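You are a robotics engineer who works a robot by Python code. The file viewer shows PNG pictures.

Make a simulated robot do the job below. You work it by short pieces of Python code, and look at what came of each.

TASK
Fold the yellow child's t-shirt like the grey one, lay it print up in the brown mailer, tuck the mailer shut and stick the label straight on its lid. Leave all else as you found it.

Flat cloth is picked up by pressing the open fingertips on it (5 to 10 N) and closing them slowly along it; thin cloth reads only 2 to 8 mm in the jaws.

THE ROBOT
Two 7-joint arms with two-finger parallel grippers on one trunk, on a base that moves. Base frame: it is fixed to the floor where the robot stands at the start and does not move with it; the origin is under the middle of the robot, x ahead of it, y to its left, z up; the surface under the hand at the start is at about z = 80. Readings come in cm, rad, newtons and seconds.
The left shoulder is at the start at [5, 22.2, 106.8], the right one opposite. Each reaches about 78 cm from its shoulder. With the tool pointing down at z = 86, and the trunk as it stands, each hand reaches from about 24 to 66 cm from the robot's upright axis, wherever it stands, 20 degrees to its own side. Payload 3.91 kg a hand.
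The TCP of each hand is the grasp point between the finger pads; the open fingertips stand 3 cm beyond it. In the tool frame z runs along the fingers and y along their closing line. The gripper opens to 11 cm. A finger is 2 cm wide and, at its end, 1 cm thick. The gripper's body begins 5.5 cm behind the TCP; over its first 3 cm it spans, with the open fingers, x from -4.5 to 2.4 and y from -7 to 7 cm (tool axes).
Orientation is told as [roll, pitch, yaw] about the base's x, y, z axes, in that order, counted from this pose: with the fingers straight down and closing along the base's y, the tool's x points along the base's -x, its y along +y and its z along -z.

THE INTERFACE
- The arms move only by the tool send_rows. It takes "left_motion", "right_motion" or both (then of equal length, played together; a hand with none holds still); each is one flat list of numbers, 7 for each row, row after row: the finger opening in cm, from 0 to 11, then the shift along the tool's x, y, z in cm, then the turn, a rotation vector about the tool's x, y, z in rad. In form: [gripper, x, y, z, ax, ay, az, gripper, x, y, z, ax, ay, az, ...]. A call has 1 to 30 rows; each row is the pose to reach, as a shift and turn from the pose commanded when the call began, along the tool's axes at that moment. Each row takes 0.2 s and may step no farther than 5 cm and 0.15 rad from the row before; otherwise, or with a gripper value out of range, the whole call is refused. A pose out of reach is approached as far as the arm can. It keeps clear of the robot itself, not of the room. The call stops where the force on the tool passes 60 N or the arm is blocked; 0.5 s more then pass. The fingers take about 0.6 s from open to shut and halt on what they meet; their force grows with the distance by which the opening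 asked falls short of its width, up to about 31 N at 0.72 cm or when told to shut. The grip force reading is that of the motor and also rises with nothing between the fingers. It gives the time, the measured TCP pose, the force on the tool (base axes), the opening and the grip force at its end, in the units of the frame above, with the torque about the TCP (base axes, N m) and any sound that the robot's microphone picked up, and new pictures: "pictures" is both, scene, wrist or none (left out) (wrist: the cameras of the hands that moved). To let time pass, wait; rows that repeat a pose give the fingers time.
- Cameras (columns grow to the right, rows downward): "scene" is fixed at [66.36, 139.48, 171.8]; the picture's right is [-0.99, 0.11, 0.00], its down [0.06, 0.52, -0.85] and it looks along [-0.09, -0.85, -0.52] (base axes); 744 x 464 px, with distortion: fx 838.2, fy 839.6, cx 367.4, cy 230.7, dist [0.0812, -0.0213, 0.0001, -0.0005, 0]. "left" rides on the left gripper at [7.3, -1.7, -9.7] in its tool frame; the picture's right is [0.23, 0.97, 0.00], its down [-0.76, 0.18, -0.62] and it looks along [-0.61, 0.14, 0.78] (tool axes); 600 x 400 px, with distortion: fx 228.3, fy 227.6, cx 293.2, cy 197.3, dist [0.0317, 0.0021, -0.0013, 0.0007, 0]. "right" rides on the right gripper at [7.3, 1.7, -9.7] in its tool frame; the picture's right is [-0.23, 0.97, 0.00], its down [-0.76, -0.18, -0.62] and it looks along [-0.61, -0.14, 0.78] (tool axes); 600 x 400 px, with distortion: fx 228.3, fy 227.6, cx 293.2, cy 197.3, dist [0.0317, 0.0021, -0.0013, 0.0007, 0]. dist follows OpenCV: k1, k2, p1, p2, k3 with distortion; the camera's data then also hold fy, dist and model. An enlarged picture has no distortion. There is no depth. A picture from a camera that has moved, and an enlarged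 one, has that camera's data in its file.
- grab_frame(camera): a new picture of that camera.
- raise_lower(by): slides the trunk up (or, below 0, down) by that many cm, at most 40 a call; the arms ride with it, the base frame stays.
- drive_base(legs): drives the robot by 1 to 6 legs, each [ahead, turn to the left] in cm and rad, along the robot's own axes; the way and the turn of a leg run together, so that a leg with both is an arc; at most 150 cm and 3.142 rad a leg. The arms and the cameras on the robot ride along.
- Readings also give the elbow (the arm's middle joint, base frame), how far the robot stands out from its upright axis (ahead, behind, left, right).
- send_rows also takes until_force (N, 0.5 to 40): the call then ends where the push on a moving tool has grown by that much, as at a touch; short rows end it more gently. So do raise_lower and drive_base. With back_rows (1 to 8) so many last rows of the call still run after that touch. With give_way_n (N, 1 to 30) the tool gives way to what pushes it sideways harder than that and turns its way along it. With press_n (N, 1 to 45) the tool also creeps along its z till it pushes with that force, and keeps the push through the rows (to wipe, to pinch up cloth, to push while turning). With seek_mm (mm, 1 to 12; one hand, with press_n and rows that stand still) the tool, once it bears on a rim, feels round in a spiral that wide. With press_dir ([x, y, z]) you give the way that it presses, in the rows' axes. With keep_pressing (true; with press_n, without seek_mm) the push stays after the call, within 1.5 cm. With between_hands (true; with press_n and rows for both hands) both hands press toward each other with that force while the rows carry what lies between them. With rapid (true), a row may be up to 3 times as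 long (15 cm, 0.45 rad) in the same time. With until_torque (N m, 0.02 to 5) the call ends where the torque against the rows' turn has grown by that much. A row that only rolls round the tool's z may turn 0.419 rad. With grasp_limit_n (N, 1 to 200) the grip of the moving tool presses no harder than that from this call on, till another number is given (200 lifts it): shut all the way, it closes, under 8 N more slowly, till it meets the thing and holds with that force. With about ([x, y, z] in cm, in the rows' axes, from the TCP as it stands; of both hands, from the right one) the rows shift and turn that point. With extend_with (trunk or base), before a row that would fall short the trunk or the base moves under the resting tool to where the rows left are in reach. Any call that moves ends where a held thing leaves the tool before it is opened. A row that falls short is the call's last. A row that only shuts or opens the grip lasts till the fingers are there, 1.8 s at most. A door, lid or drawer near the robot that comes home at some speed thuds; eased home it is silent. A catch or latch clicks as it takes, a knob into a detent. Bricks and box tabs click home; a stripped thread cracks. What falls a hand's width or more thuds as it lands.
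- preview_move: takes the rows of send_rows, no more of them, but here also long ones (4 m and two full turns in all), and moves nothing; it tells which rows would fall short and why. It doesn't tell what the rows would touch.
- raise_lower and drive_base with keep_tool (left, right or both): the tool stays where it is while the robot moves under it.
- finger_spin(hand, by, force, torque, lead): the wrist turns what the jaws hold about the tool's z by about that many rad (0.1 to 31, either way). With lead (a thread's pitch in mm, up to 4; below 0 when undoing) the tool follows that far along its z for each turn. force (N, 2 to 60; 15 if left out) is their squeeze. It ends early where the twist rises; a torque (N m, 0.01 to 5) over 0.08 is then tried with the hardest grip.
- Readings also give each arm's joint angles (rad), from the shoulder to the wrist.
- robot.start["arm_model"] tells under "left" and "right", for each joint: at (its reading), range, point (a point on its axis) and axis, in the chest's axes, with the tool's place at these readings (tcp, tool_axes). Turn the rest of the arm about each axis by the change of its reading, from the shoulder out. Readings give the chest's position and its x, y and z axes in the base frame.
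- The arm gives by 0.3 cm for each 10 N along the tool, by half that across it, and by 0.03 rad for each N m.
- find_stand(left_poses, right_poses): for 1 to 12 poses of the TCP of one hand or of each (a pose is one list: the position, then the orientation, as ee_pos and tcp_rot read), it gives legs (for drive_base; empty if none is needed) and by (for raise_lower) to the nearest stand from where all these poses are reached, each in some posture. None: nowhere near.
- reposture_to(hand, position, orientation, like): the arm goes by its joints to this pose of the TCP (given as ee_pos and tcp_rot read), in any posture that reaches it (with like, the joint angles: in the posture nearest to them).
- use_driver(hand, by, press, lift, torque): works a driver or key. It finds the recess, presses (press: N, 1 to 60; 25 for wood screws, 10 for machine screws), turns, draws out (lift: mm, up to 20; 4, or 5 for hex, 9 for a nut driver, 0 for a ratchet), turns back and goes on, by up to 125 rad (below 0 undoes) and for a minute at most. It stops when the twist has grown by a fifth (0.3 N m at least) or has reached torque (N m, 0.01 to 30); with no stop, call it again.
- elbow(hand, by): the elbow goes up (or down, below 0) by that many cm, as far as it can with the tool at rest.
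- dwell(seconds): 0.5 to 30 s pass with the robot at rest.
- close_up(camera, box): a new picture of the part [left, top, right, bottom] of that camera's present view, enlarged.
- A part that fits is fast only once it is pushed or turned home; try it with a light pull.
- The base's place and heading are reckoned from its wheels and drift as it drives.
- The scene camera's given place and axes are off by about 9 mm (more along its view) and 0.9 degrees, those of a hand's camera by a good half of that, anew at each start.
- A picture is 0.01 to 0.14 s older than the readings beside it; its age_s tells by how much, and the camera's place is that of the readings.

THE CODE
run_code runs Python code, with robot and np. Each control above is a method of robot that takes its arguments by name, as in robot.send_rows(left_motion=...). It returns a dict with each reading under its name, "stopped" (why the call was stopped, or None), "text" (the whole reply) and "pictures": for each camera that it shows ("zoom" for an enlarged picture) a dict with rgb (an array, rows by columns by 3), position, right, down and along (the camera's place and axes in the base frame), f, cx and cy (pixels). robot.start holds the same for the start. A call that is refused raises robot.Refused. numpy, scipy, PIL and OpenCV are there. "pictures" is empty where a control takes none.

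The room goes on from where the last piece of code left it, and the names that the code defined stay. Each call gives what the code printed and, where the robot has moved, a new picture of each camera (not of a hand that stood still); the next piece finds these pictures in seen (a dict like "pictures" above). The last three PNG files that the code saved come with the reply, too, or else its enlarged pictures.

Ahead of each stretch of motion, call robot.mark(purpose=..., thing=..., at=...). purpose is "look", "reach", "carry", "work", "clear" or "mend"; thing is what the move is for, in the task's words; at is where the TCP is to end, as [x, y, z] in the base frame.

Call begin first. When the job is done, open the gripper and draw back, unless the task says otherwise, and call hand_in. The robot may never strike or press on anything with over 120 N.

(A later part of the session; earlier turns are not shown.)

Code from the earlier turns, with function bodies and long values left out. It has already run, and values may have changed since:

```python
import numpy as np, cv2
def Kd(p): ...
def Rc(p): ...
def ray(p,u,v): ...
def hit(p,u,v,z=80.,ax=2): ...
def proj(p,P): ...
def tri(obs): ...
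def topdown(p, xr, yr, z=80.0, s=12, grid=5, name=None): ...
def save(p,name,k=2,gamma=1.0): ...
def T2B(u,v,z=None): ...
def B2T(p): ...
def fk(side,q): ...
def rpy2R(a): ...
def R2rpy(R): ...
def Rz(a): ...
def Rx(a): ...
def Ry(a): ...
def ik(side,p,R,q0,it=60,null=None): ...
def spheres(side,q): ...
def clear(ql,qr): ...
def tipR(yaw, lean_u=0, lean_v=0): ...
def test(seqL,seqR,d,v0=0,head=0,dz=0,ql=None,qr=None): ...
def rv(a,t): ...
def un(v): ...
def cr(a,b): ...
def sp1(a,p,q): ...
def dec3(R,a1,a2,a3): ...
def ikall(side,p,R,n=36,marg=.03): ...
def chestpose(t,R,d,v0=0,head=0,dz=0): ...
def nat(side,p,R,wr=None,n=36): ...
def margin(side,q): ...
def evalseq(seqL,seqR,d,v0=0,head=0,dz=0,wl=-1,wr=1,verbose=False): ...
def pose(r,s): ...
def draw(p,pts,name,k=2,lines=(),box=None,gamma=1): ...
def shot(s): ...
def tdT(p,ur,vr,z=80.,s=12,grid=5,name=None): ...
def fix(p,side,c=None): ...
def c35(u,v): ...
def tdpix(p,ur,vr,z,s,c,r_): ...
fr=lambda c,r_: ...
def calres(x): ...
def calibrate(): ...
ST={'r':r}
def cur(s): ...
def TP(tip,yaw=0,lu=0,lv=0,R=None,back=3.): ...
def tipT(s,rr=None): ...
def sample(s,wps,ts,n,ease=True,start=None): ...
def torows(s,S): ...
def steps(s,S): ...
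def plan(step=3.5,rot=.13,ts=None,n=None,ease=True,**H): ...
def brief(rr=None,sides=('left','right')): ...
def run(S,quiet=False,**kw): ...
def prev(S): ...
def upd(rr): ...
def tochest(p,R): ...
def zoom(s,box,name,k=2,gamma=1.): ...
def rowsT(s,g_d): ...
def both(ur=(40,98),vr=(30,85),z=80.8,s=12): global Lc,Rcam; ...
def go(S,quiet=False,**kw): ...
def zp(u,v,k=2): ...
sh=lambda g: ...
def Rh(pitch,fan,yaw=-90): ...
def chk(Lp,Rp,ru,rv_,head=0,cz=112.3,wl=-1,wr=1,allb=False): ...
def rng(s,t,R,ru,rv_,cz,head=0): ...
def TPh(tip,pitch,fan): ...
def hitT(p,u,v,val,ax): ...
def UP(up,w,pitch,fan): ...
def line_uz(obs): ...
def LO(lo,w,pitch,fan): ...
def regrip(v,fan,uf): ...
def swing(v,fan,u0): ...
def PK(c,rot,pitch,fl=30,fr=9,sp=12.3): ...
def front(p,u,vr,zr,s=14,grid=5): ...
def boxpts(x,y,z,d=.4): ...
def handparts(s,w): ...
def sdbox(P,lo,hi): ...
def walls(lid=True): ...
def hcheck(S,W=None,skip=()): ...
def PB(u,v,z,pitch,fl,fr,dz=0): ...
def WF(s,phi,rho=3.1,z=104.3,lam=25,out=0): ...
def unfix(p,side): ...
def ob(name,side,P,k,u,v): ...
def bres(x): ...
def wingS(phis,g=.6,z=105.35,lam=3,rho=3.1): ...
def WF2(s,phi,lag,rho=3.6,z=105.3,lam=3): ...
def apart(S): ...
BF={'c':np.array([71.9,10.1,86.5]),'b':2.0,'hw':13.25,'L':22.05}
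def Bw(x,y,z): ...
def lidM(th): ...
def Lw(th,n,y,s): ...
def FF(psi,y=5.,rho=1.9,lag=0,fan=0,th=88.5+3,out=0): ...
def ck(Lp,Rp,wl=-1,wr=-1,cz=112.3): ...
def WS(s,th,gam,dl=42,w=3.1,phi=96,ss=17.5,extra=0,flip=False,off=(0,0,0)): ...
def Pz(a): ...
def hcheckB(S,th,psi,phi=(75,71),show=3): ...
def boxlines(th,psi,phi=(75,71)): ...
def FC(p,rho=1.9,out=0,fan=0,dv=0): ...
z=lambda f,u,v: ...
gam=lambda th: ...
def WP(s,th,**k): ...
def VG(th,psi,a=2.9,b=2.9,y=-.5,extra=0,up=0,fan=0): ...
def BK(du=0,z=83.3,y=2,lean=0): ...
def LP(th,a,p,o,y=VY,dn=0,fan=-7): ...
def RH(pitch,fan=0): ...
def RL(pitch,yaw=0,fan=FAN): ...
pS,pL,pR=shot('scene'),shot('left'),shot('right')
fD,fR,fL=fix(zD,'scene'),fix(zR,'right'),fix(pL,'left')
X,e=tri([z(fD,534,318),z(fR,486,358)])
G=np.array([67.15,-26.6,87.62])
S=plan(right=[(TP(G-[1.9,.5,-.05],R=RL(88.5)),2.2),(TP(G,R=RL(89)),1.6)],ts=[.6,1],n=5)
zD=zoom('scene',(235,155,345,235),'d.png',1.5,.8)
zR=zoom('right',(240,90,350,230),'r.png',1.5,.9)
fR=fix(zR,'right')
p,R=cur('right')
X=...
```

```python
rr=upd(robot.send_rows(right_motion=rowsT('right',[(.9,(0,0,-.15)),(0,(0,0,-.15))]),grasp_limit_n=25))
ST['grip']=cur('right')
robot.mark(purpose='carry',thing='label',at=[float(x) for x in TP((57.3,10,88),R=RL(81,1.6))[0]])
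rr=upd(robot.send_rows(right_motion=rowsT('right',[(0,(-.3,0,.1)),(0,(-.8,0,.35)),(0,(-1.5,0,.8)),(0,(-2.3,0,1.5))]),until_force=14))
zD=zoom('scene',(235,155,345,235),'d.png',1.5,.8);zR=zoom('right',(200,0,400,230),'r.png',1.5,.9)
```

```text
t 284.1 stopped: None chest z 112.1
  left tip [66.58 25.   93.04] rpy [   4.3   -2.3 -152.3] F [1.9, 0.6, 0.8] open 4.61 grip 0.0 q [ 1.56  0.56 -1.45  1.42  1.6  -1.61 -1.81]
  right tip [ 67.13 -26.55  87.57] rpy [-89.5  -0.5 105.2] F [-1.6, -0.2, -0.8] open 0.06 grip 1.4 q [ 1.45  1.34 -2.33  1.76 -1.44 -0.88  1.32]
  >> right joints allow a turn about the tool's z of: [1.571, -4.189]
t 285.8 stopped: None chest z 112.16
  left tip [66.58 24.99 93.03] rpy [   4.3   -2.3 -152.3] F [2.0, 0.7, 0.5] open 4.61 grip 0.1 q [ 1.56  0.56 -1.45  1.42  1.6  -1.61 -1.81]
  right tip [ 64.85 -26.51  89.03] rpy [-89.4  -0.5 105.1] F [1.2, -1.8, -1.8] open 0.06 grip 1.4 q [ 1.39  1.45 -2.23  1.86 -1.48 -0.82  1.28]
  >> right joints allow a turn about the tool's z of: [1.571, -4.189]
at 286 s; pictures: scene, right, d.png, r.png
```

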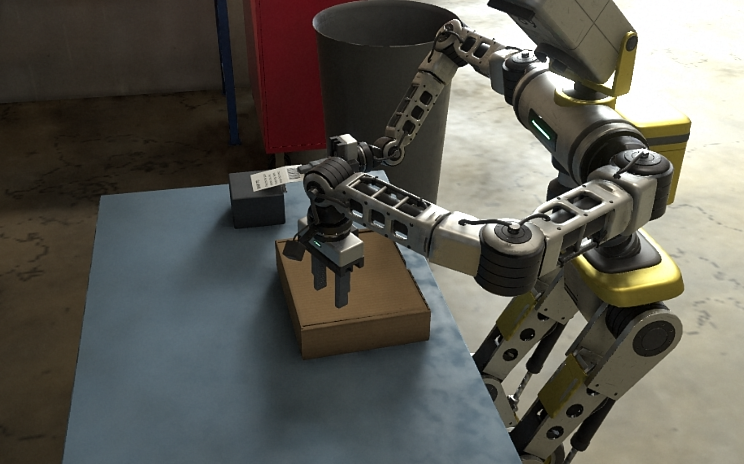

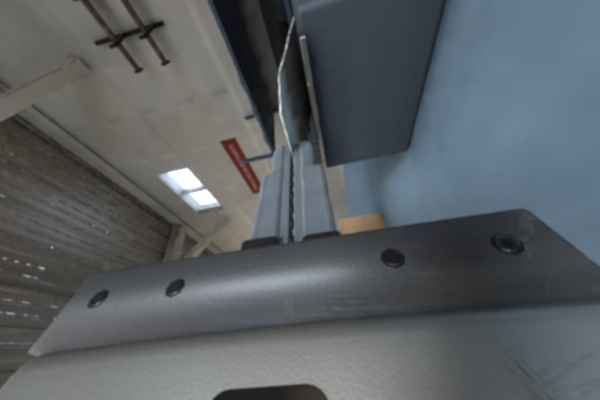

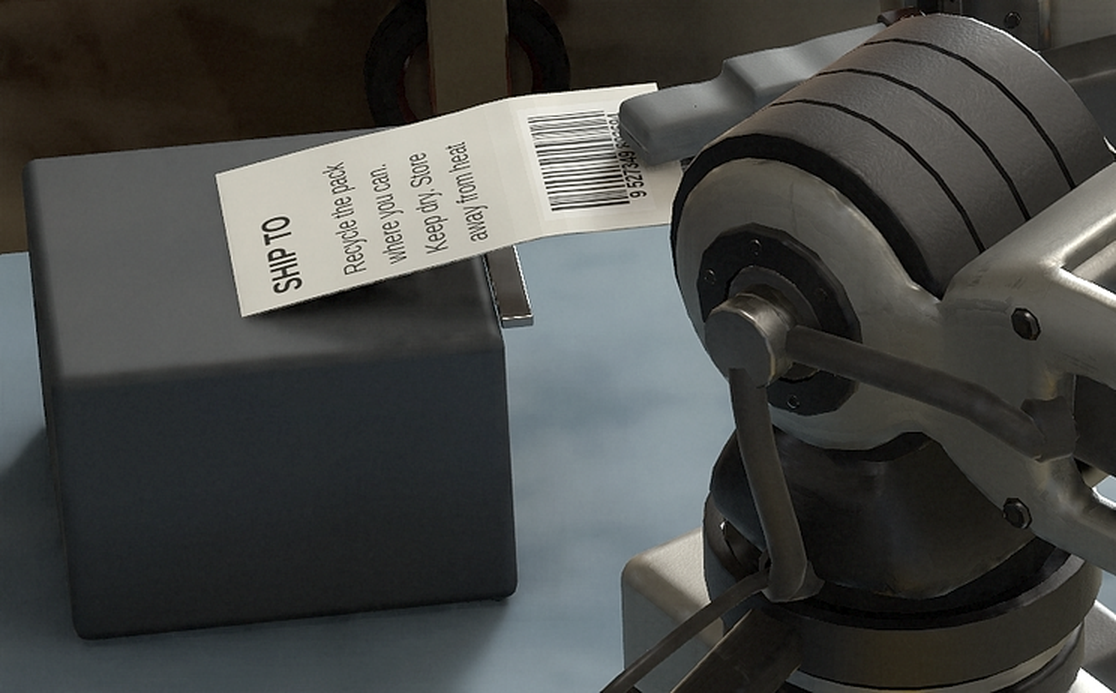

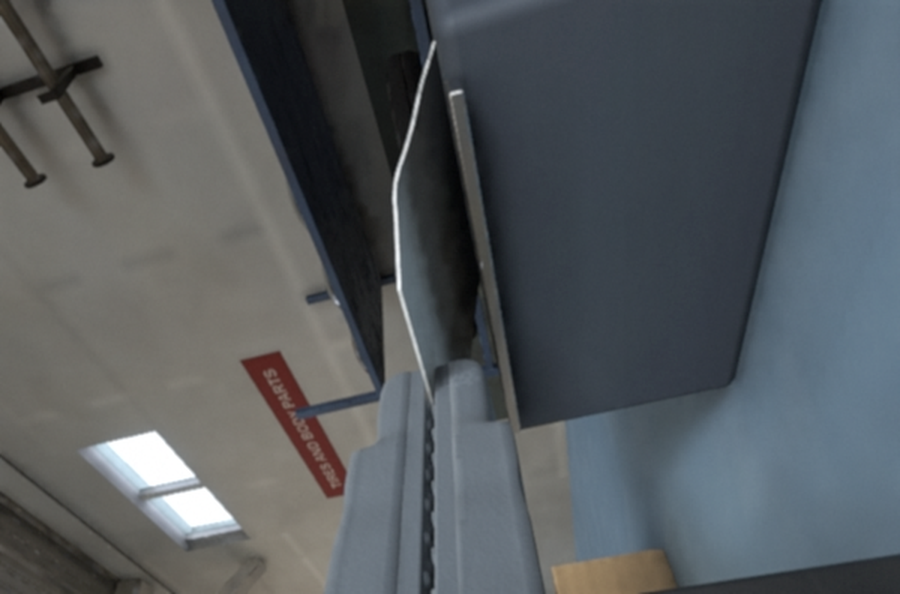

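```python
zS=zoom('scene',(260,215,470,370),'s.png',1.5,.7);fS=fix(zS,'scene');fL=fix(shot('left'),'left')
for nm,px in(('FL',(851,427)),('BL',(273,512))): print(nm,hitT(fS,*zp(*px,1.5),86.45,2).round(2))
for nm,px,zz in(('BL',(667,146),86.45),('BLb',(641,110),80.1),('BR',(984,446),86.45),('front',(462,492),86.45),('front',(570,528),86.45),('right',(800,537),86.45),('left',(489,378),86.45)): print(nm,hitT(fL,*zp(*px),zz,2).round(2))
BF['c']=np.array([72.45,10.15,86.5]);BF['b']=1.6
draw(fS,[],'s.png',1.5,boxlines(0,90,(90,90))[:8],gamma=.7);draw(fL,[],'l.png',2,boxlines(0,90,(90,90))[:8],gamma=.7)
lc=Bw(-11.05,0,0);print('lid centre',lc)
tipP=Bw(-11.05-5.65+1.58,-.1,0);print(tipP)
Rw_=[(TP((58.5,-23,92.3),R=RL(86,.3)),0),(TP((56.3,-7,93.2),R=RL(83,1)),0),(TP((57.3,tipP[1],91.6),R=RL(81,1.8)),0)]
Lw_=[(TP((66.6,23,93.5),203,0,4),4.4),(TP((66.4,16,94),190,0,2),4),(TP((66.2,10.1,93.6),181.6,0,0),3.6)]
S=plan(left=Lw_,right=Rw_,ts=[.26,.62,1],step=2.8);hcheckB(S,0,90,(90,90));print(len(S['left']),min(apart(S)));g=prev(S)
```

```text
FL [49.25 23.8  86.45]
BL [71.18 24.71 86.45]
BL [71.83 24.43 86.45]
BLb [71.82 24.32 80.1 ]
BR [72.89 -4.37 86.45]
front [49.77 19.78 86.45]
front [50.38 11.36 86.45]
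right [59.62 -4.4  86.45]
left [58.83 23.59 86.45]
lid centre [61.40430823  9.84146589 86.5       ]
[57.33868722  9.62786381 86.5       ]
left []
right [((1.2, 23), ('body', 'front')), ((1.4, 23), ('body', 'flap')), ((1.5, 23), ('body', 'panel')), ((2.2, 17), ('body', 'rwall')), ((2.5, 0), ('body', 'table'))]
24 7.5
24 rows: every row is in reach
at 286 s; pictures: scene, s.png, l.png
```

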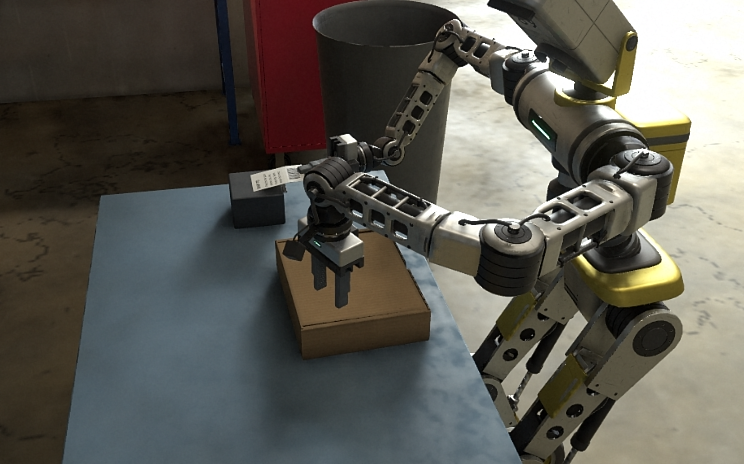

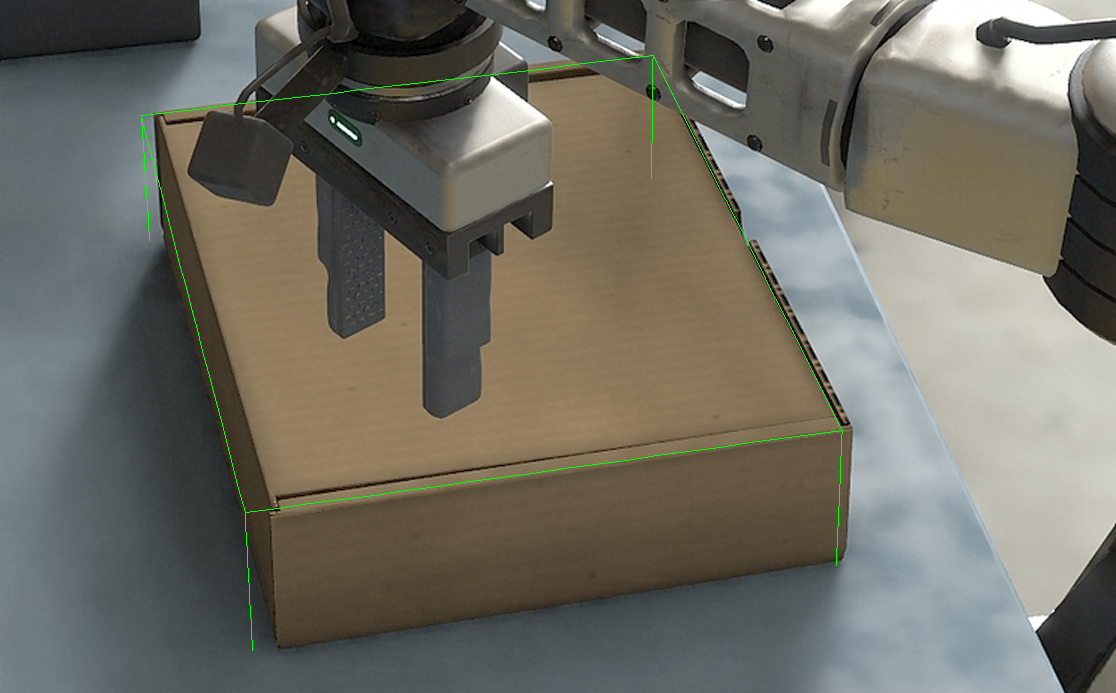

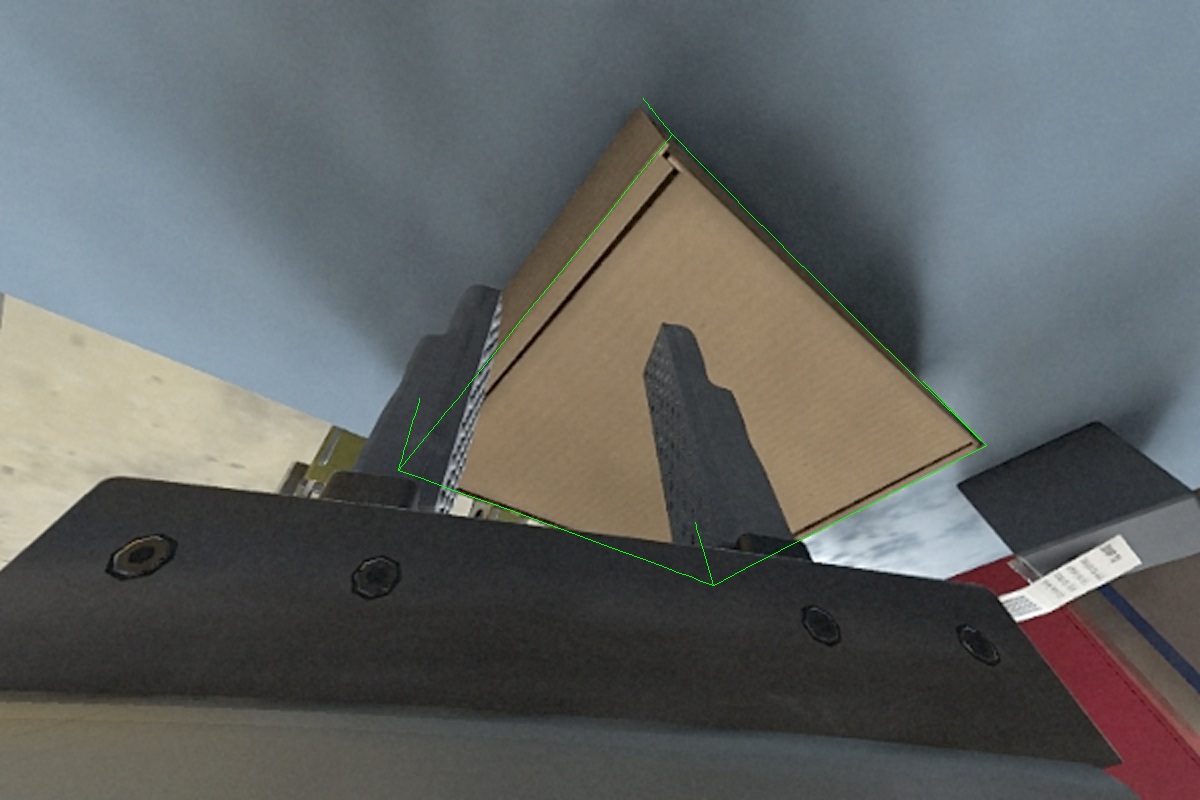

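```python
BF['c']=np.array([72.25,10.05,86.5]);BF['b']=2.1
tipP=Bw(-11.05-5.65+1.58,-.1,0);print(tipP)
Rw_=[(TP((58.5,-23,92.3),R=RL(86,.3)),0),(TP((56.2,-7,93.2),R=RL(83,1.3)),0),(TP((57.3,tipP[1],91.3),R=RL(81,2.3)),0)]
Lw_=[(TP((66.6,23,93.5),203,0,4),4.4),(TP((66.4,16,94),190,0,2),4),(TP((65.9,9.85,93.4),182.1,0,0),3.6)]
S=plan(left=Lw_,right=Rw_,ts=[.26,.62,1],step=2.8);hcheckB(S,0,90,(90,90))
robot.mark(purpose='carry',thing='label',at=[float(x) for x in TP((57.15,tipP[1],87.6),R=RL(81,2.3))[0]])
rr=go(S);print(B2T(rr['right_elbow']))
zS=zoom('scene',(270,215,460,340),'s.png',1.5,.7);pL=shot('left');save(pL,'l.png',2,.8);zR=zoom('right',(200,0,400,230),'r.png',1.5,.9)
```

```text
[57.14381906  9.39601428 86.5       ]
left []
right [((0.9, 23), ('body', 'front')), ((1.2, 23), ('body', 'flap')), ((1.3, 23), ('body', 'panel')), ((2.1, 17), ('body', 'rwall')), ((2.5, 0), ('body', 'table'))]
t 291.0 stopped: None chest z 112.21
  left tip [65.87  9.93 93.33] rpy [   0.2    0.1 -177.7] F [0.7, 0.5, 0.8] open 3.71 grip 0.0 q [ 1.59  0.1  -1.49  1.17  1.56 -1.65 -2.05]
  right tip [57.25  9.44 91.32] rpy [-81.   -2.4 107.3] F [-2.2, -2.8, -0.1] open 0.06 grip 1.2 q [ 1.11  0.5  -1.91  2.29 -0.52 -1.59  0.17]
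  >> left joints allow a turn about the tool's z of: [0.873, -5.061] | right joints allow a turn about the tool's z of: [3.665, -4.014]
[ 44.7016741 -24.4706014  99.6      ]
at 291 s; pictures: scene, right, left, s.png, l.png, r.png
```

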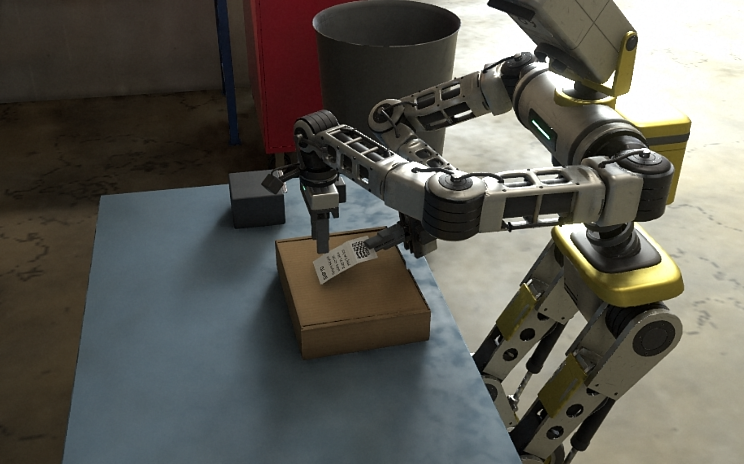

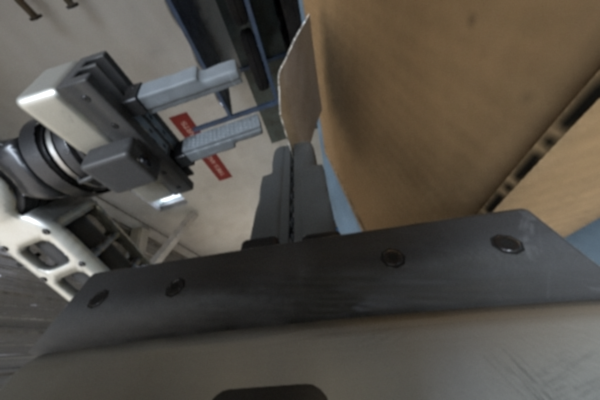

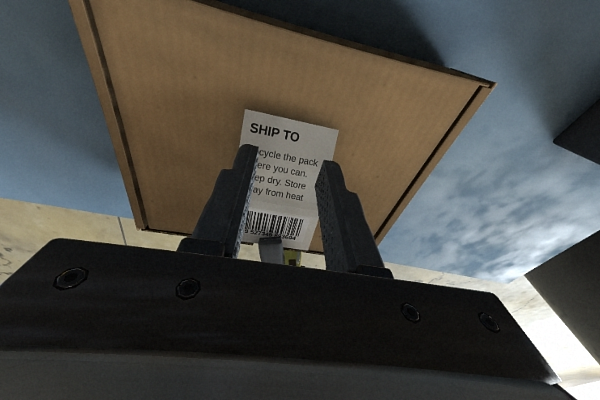

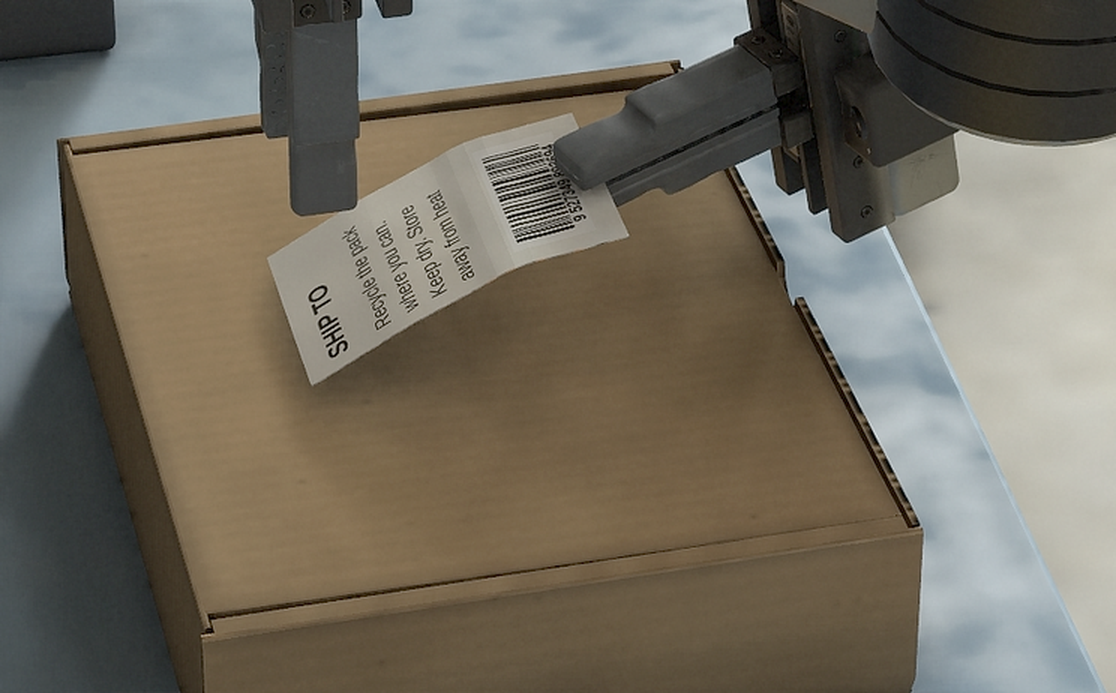

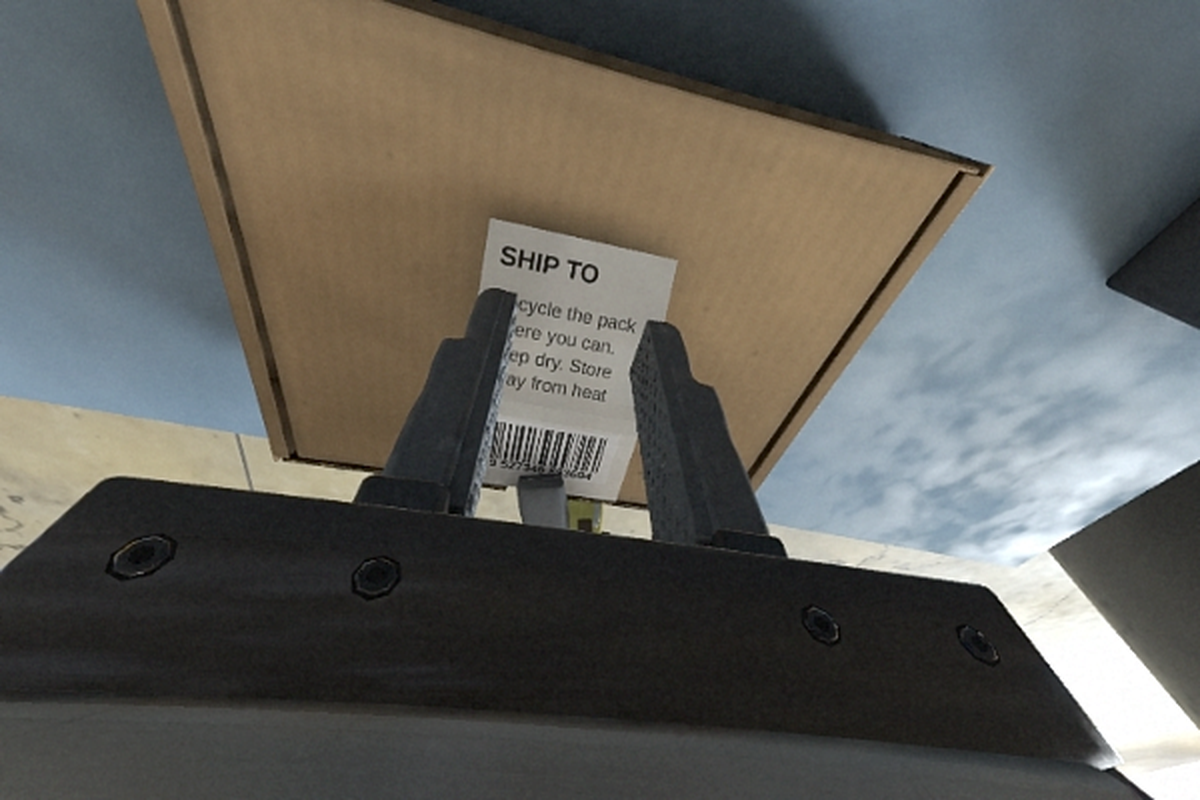

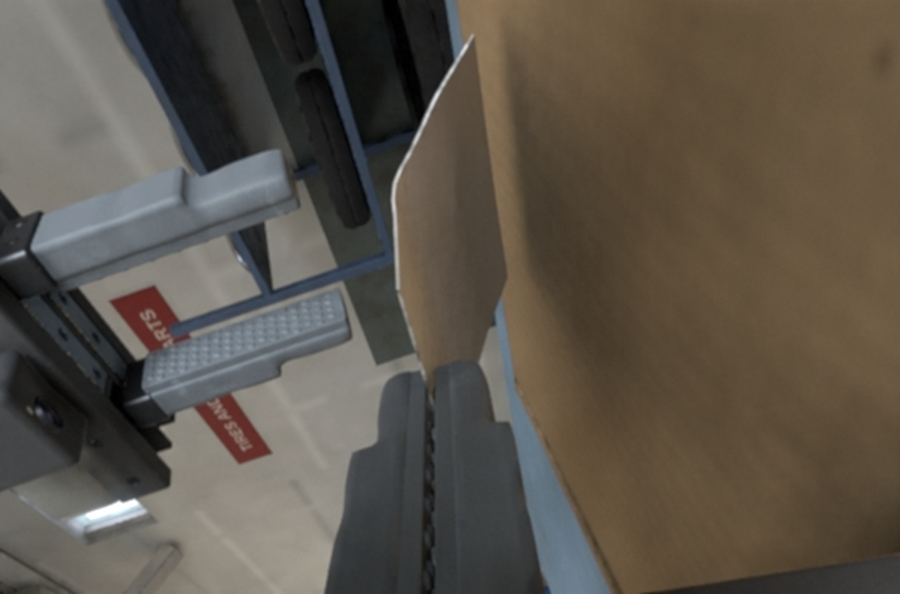

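```python
fL,fR,fS=fix(pL,'left'),fix(zR,'right'),fix(zS,'scene')
Xr,e=tri([(fL,*zp(677,260)),z(fR,473,36),z(fS,267,257)]);print('far right',B2T(Xr).round(2),np.round(e,2))
Xl,e=tri([(fL,*zp(491,218)),z(fR,507,276),z(fS,312,385)]);print('far left',B2T(Xl).round(2),np.round(e,2))
ang=lambda a,b:np.degrees(np.arctan2(b[1]-a[1],b[0]-a[0]))
zz=(Xr[2]+Xl[2])/2
a=hitT(fL,*zp(677,260),zz,2);b=hitT(fL,*zp(491,218),zz,2);print('label far edge',a.round(2),b.round(2),ang(a,b)-90)
a=hitT(fL,*zp(984,177),86.5,2);b=hitT(fL,*zp(400,3),86.5,2);print('back edge',a.round(2),b.round(2),ang(a,b)-90)
a=hitT(fL,*zp(751,489),86.45,2);b=hitT(fL,*zp(994,167),86.45,2);print('right edge',a.round(2),b.round(2),ang(a,b))
a=hitT(fL,*zp(273,459),86.45,2);b=hitT(fL,*zp(140,3),86.45,2);print('left edge',a.round(2),b.round(2),ang(a,b))
a=hitT(fS,*zp(267,257,1.5),zz,2);b=hitT(fS,*zp(312,385,1.5),zz,2);print('scene label far edge',ang(a,b)-90)
a=hitT(fS,*zp(680,61,1.5),86.45,2);b=hitT(fS,*zp(923,529,1.5),86.45,2);print('scene front',a.round(2),b.round(2),ang(a,b)-90)
a=hitT(fS,*zp(58,140,1.5),86.45,2);b=hitT(fS,*zp(203,637,1.5),86.45,2);print('scene back',a.round(2),b.round(2),ang(a,b)-90)
print('lid centre',Bw(-11.05,0,0))
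```

```text
far right [66.82  6.01 87.36] [0.26 0.08 0.22]
far left [66.49 13.52 87.25] [0.26 0.11 0.22]
label far edge [67.06  5.92 87.31] [66.77 13.43 87.31] 2.2114257288481554
back edge [72.6  -4.21 86.5 ] [72.08 16.98 86.5 ] 1.4087756156224884
right edge [53.9  -4.63 86.45] [72.96 -4.33 86.45] 0.912318505818349
left edge [49.43 23.77 86.45] [69.84 24.38 86.45] 1.6998130792882022
scene label far edge 2.231298051695987
scene front [50.15 -5.48 86.45] [49.18 23.82 86.45] 1.891990332333009
scene back [72.4  -4.43 86.45] [71.25 24.83 86.45] 2.26413349732249
lid centre [61.20742125  9.64508702 86.5       ]
at 291 s; pictures: none, as the robot has not moved
```

```python
vy=9.5
Rw_=[(TP((57.4,vy,90.6),R=RL(81,1.8)),0),(TP((57.3,vy,89),R=RL(81,1.8)),0),(TP((57.2,vy,87.72),R=RL(81,1.8)),0)]
Lw_=[(TP((65.7,9.82,92.2),181.8,0,0),3.7),(TP((65.4,9.8,89.6),181.8,0,0),3.7),(TP((65.2,9.78,87.4),181.8,0,0),3.7)]
S=plan(left=Lw_,right=Rw_,ts=[.28,.62,1],n=7);hcheckB(S,0,90,(90,90))
rr=go(S)
zS=zoom('scene',(270,215,460,340),'s.png',1.5,.7);pL=shot('left');zR=zoom('right',(200,0,400,230),'r.png',1.5,.9)
```

```text
left [((0.8, 6), ('fingers', 'panel'))]
right [((-0.1, 6), ('fingers', 'panel')), ((0.4, 6), ('fingers', 'flap')), ((0.4, 6), ('fingers', 'front')), ((0.5, 6), ('body', 'front')), ((0.8, 6), ('body', 'flap')), ((0.9, 6), ('body', 'panel')), ((1.6, 5), ('cam', 'front')), ((1.9, 6), ('body', 'table')), ((1.9, 6), ('cam', 'flap')), ((2.0, 4), ('cam', 'rwall')), ((2.0, 5), ('cam', 'panel')), ((2.7, 5), ('cam', 'rwing'))]
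t 292.8 stopped: None chest z 112.14
  left tip [65.19  9.73 87.43] rpy [  -0.4   -0.3 -178.2] F [1.8, 0.2, 0.9] open 3.71 grip 0.1 q [ 1.51  0.1  -1.57  1.19  1.51 -1.56 -2.04]
  right tip [57.23  9.42 87.63] rpy [-81.4  -2.1 106.5] F [-2.1, -2.3, 1.3] open 0.06 grip 1.5 q [ 1.05  0.48 -1.98  2.18 -0.61 -1.58  0.24]
  >> left joints allow a turn about the tool's z of: [0.873, -5.061] | right joints allow a turn about the tool's z of: [3.491, -3.84]
at 293 s; pictures: scene, right, left, s.png, r.png
```

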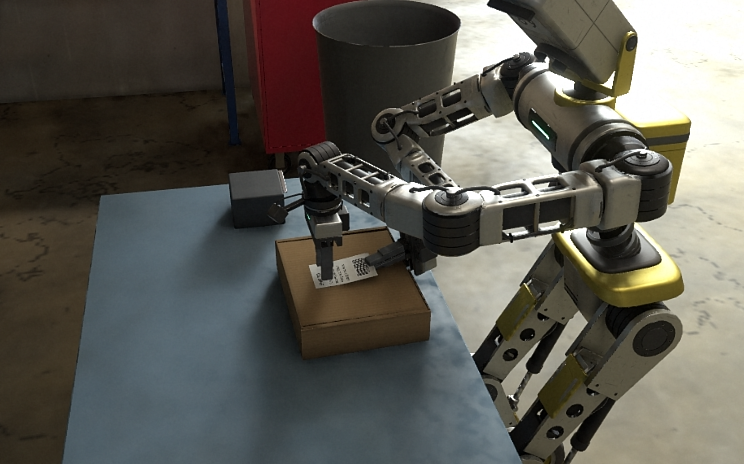

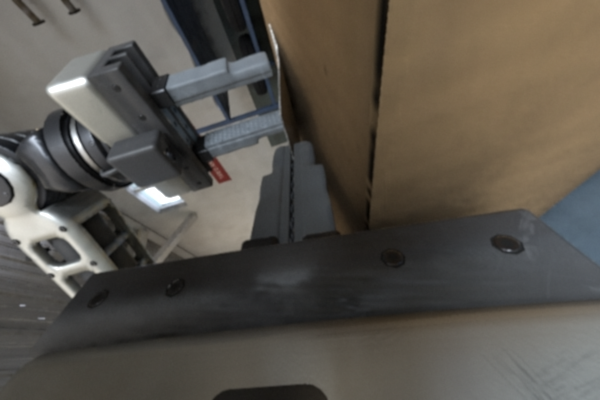

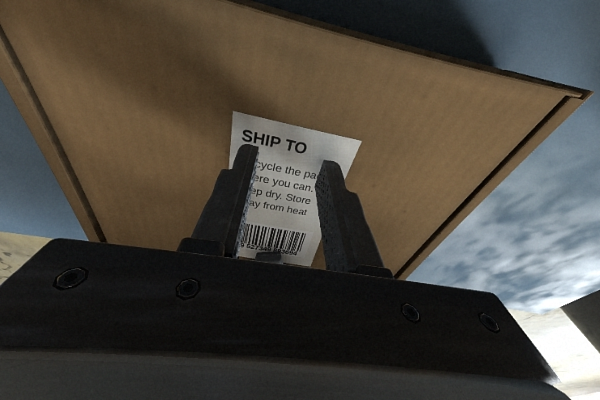

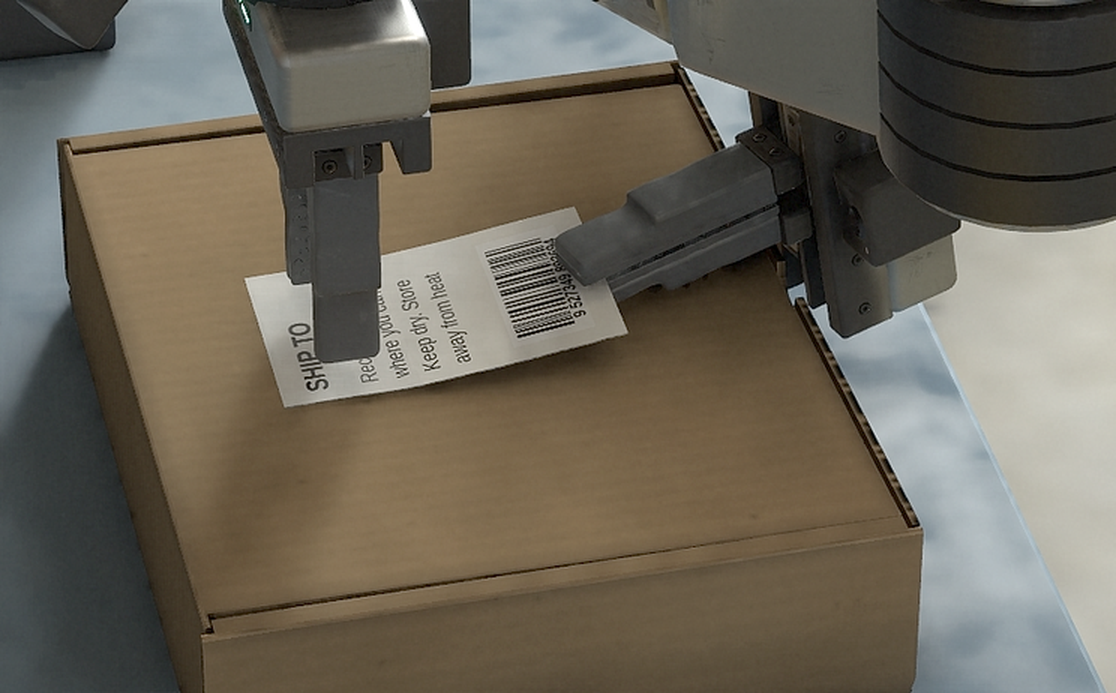

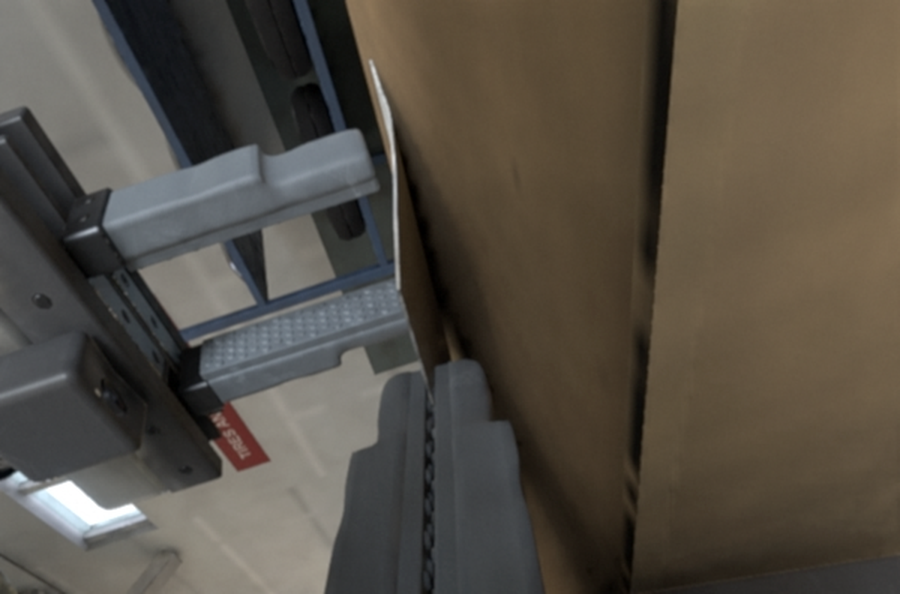

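```python
fL,fS=fix(pL,'left'),fix(zS,'scene')
zL=zoom('left',(200,90,390,200),'l.png',1.5,.8)
a=hitT(fS,*zp(245,278,1.5),86.6,2);b=hitT(fS,*zp(284,407,1.5),86.6,2);print('scene far edge',a.round(2),b.round(2),ang(a,b)-90)
a=hitT(fL,361.5,141,86.6,2);b=hitT(fL,232.5,111,86.6,2);print('left cam far edge',a.round(2),b.round(2),ang(a,b)-90)
a=hitT(fL,588,98,86.55,2);b=hitT(fL,250,6,86.55,2);print('back edge',a.round(2),b.round(2),ang(a,b)-90)
```

```text
scene far edge [67.34  5.91 86.6 ] [67.19 13.64 86.6 ] 1.0919424802777655
left cam far edge [67.84  5.78 86.6 ] [67.67 13.35 86.6 ] 1.3095265492448647
back edge [72.69 -4.26 86.55] [72.2  13.01 86.55] 1.6233612147808714
at 293 s; pictures: l.png
```

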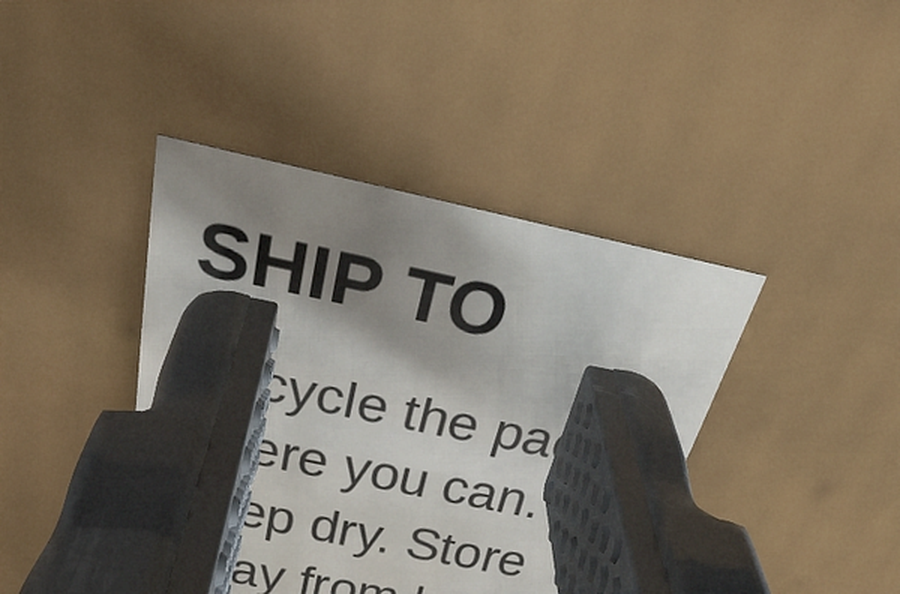

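```python
robot.mark(purpose='work',thing='label',at=[float(x) for x in TP((65.55,9.65,86.5),181.8,0,0)[0]])
rr=upd(robot.send_rows(left_motion=rowsT('left',[(3.7,(.35,-.08,-d)) for d in(.45,.75,.95,1.1,1.25,1.4)]),until_force=8))
robot.mark(purpose='clear',thing='label',at=[float(x) for x in TP((51,6,92),R=RL(72,1.8))[0]])
Rw_=[(TP((57.2,9.42,88.1),R=RL(81,1.8)),.9),(TP((55.9,9.05,88.25),R=RL(81,1.8)),.9),(TP((54.3,8.6,88.5),R=RL(81,1.8)),.9)]
S={'right':[(*p,g) for p,g in Rw_]}
rr=go(S)
zS=zoom('scene',(270,215,460,340),'s.png',1.5,.7);zR=zoom('right',(200,0,400,230),'r.png',1.5,.9)
```

```text
t 294.7 stopped: stopped in row 6 (left hand): the force on the tool changed by as much as was asked; the commanded pose now lies on the row's line, as far along as the tool got chest z 112.14
  left tip [65.53  9.67 86.59] rpy [  -0.2    0.  -178.2] F [2.1, 0.7, -0.2] open 3.71 grip 0.2 q [ 1.49  0.1  -1.57  1.17  1.5  -1.54 -2.05]
  right tip [57.23  9.42 87.67] rpy [-81.4  -2.2 106.4] F [-1.7, -2.4, 1.5] open 0.06 grip 1.5 q [ 1.05  0.48 -1.98  2.18 -0.61 -1.58  0.24]
  >> left joints allow a turn about the tool's z of: [0.873, -5.061] | stopped in row 6 (left hand): the force on the tool changed by as much as was asked; the commanded pose now lies on the row's line, as far along as the tool got
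t 295.7 stopped: None chest z 112.15
  right tip [54.32  8.56 88.55] rpy [-81.4  -2.2 106.5] F [-1.6, -0.4, 0.6] open 0.9 grip 0.1 q [ 1.02  0.49 -2.    2.28 -0.66 -1.66  0.19]
  >> right joints allow a turn about the tool's z of: [3.491, -3.84]
at 296 s; pictures: scene, right, left, s.png, r.png
```

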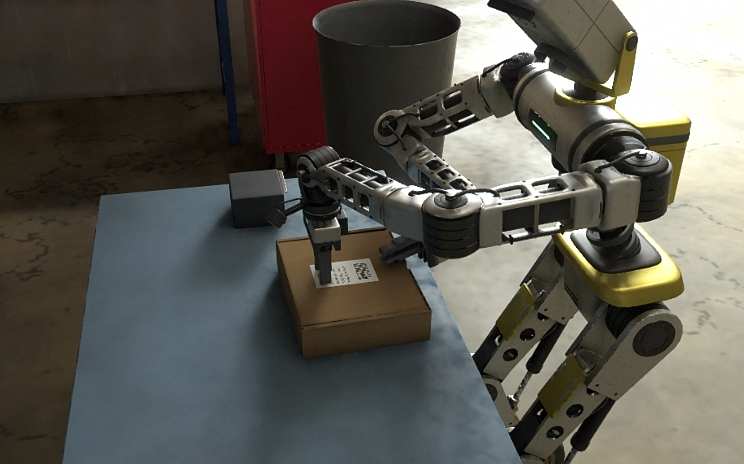

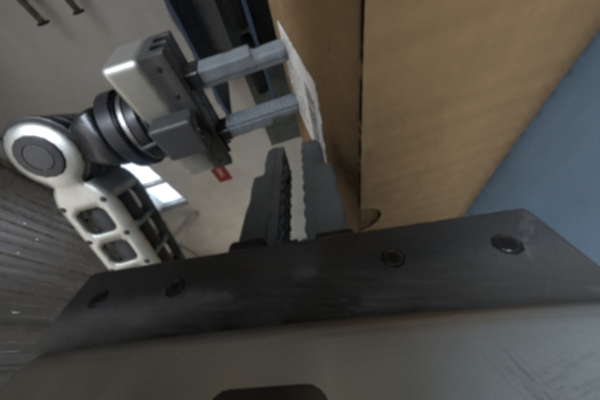

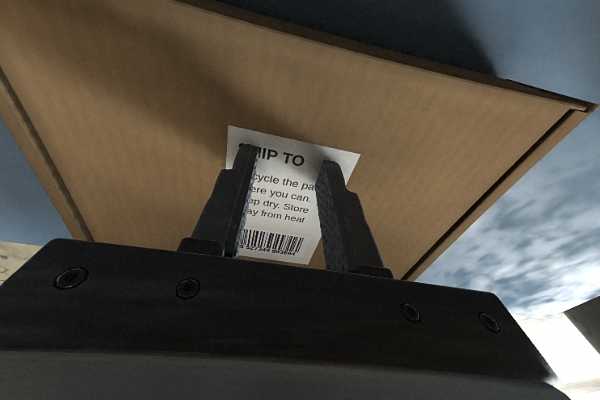

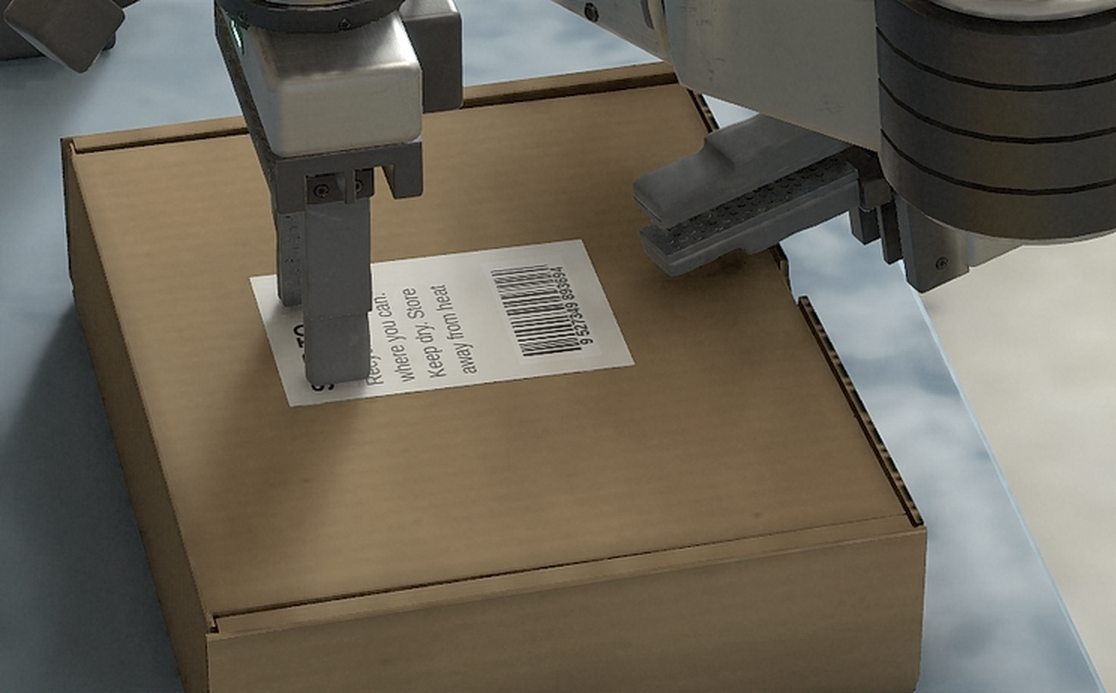

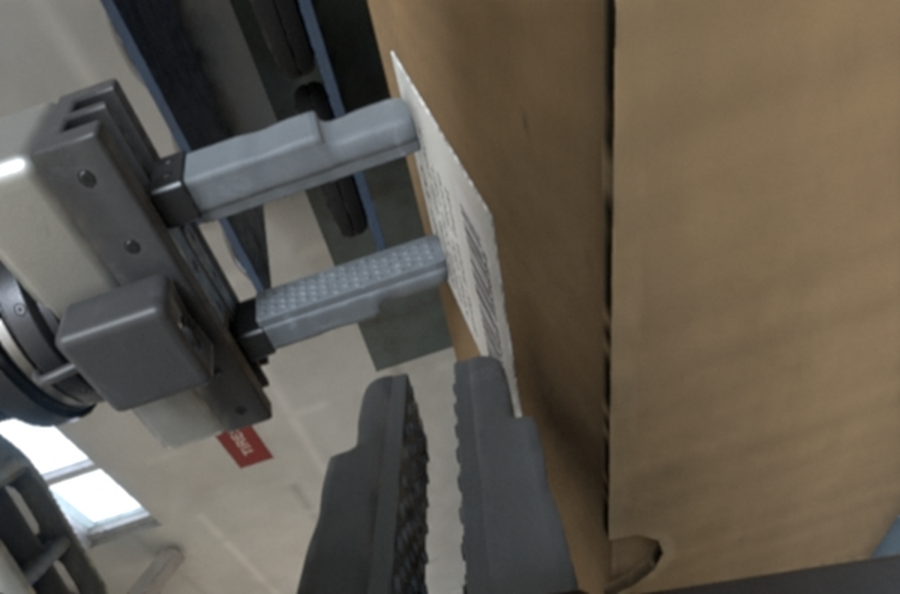

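```python
robot.mark(purpose='work',thing='label',at=[float(x) for x in TP((57.9,9.4,86.45),181.8,0,0)[0]])
F=[]
for i,(u,zt) in enumerate(((65.53,86.59),(61.7,86.55),(57.9,86.48))):
    v=9.67-(65.53-u)*.031;t=tipT('left');rows=[]
    if i: rows+=[(3.7,(-.15,0,87.1-t[2])),(3.7,((u-t[0])*.55,(v-t[1])*.55,87.5-t[2])),(3.7,(u-t[0],v-t[1],87.1-t[2])),(3.7,(u-t[0],v-t[1],zt+.1-t[2]))];robot.send_rows(left_motion=rowsT('left',rows))
    rr=robot.send_rows(left_motion=rowsT('left',[(3.7,(0,0,0))]*4),press_n=11);ST['r']=rr;brief(sides=('left',))
zS=zoom('scene',(270,215,460,340),'s.png',1.5,.7);zR=zoom('right',(200,0,400,230),'r.png',1.5,.9)
```

```text
t 296.7 stopped: None chest z 112.15
  left tip [65.51  9.66 86.55] rpy [  -0.1    0.3 -178.2] F [-0.3, 2.7, 10.7] open 3.68 grip 0.0 q [ 1.49  0.1  -1.57  1.17  1.49 -1.53 -2.05]
  >> left joints allow a turn about the tool's z of: [0.873, -5.061]
t 298.7 stopped: None chest z 112.15
  left tip [61.81  9.61 86.5 ] rpy [  -0.1    0.5 -178. ] F [4.0, 1.9, 10.1] open 3.68 grip 0.0 q [ 1.48  0.17 -1.56  1.39  1.47 -1.54 -1.9 ]
  >> left joints allow a turn about the tool's z of: [1.047, -4.887]
t 300.8 stopped: None chest z 112.16
  left tip [57.79  9.39 86.43] rpy [  -0.1    0.4 -178.2] F [1.3, 1.9, 12.4] open 3.65 grip 0.1 q [ 1.46  0.21 -1.56  1.57  1.46 -1.56 -1.77]
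  >> left joints allow a turn about the tool's z of: [1.222, -4.887]
at 301 s; pictures: scene, left, s.png, r.png
```

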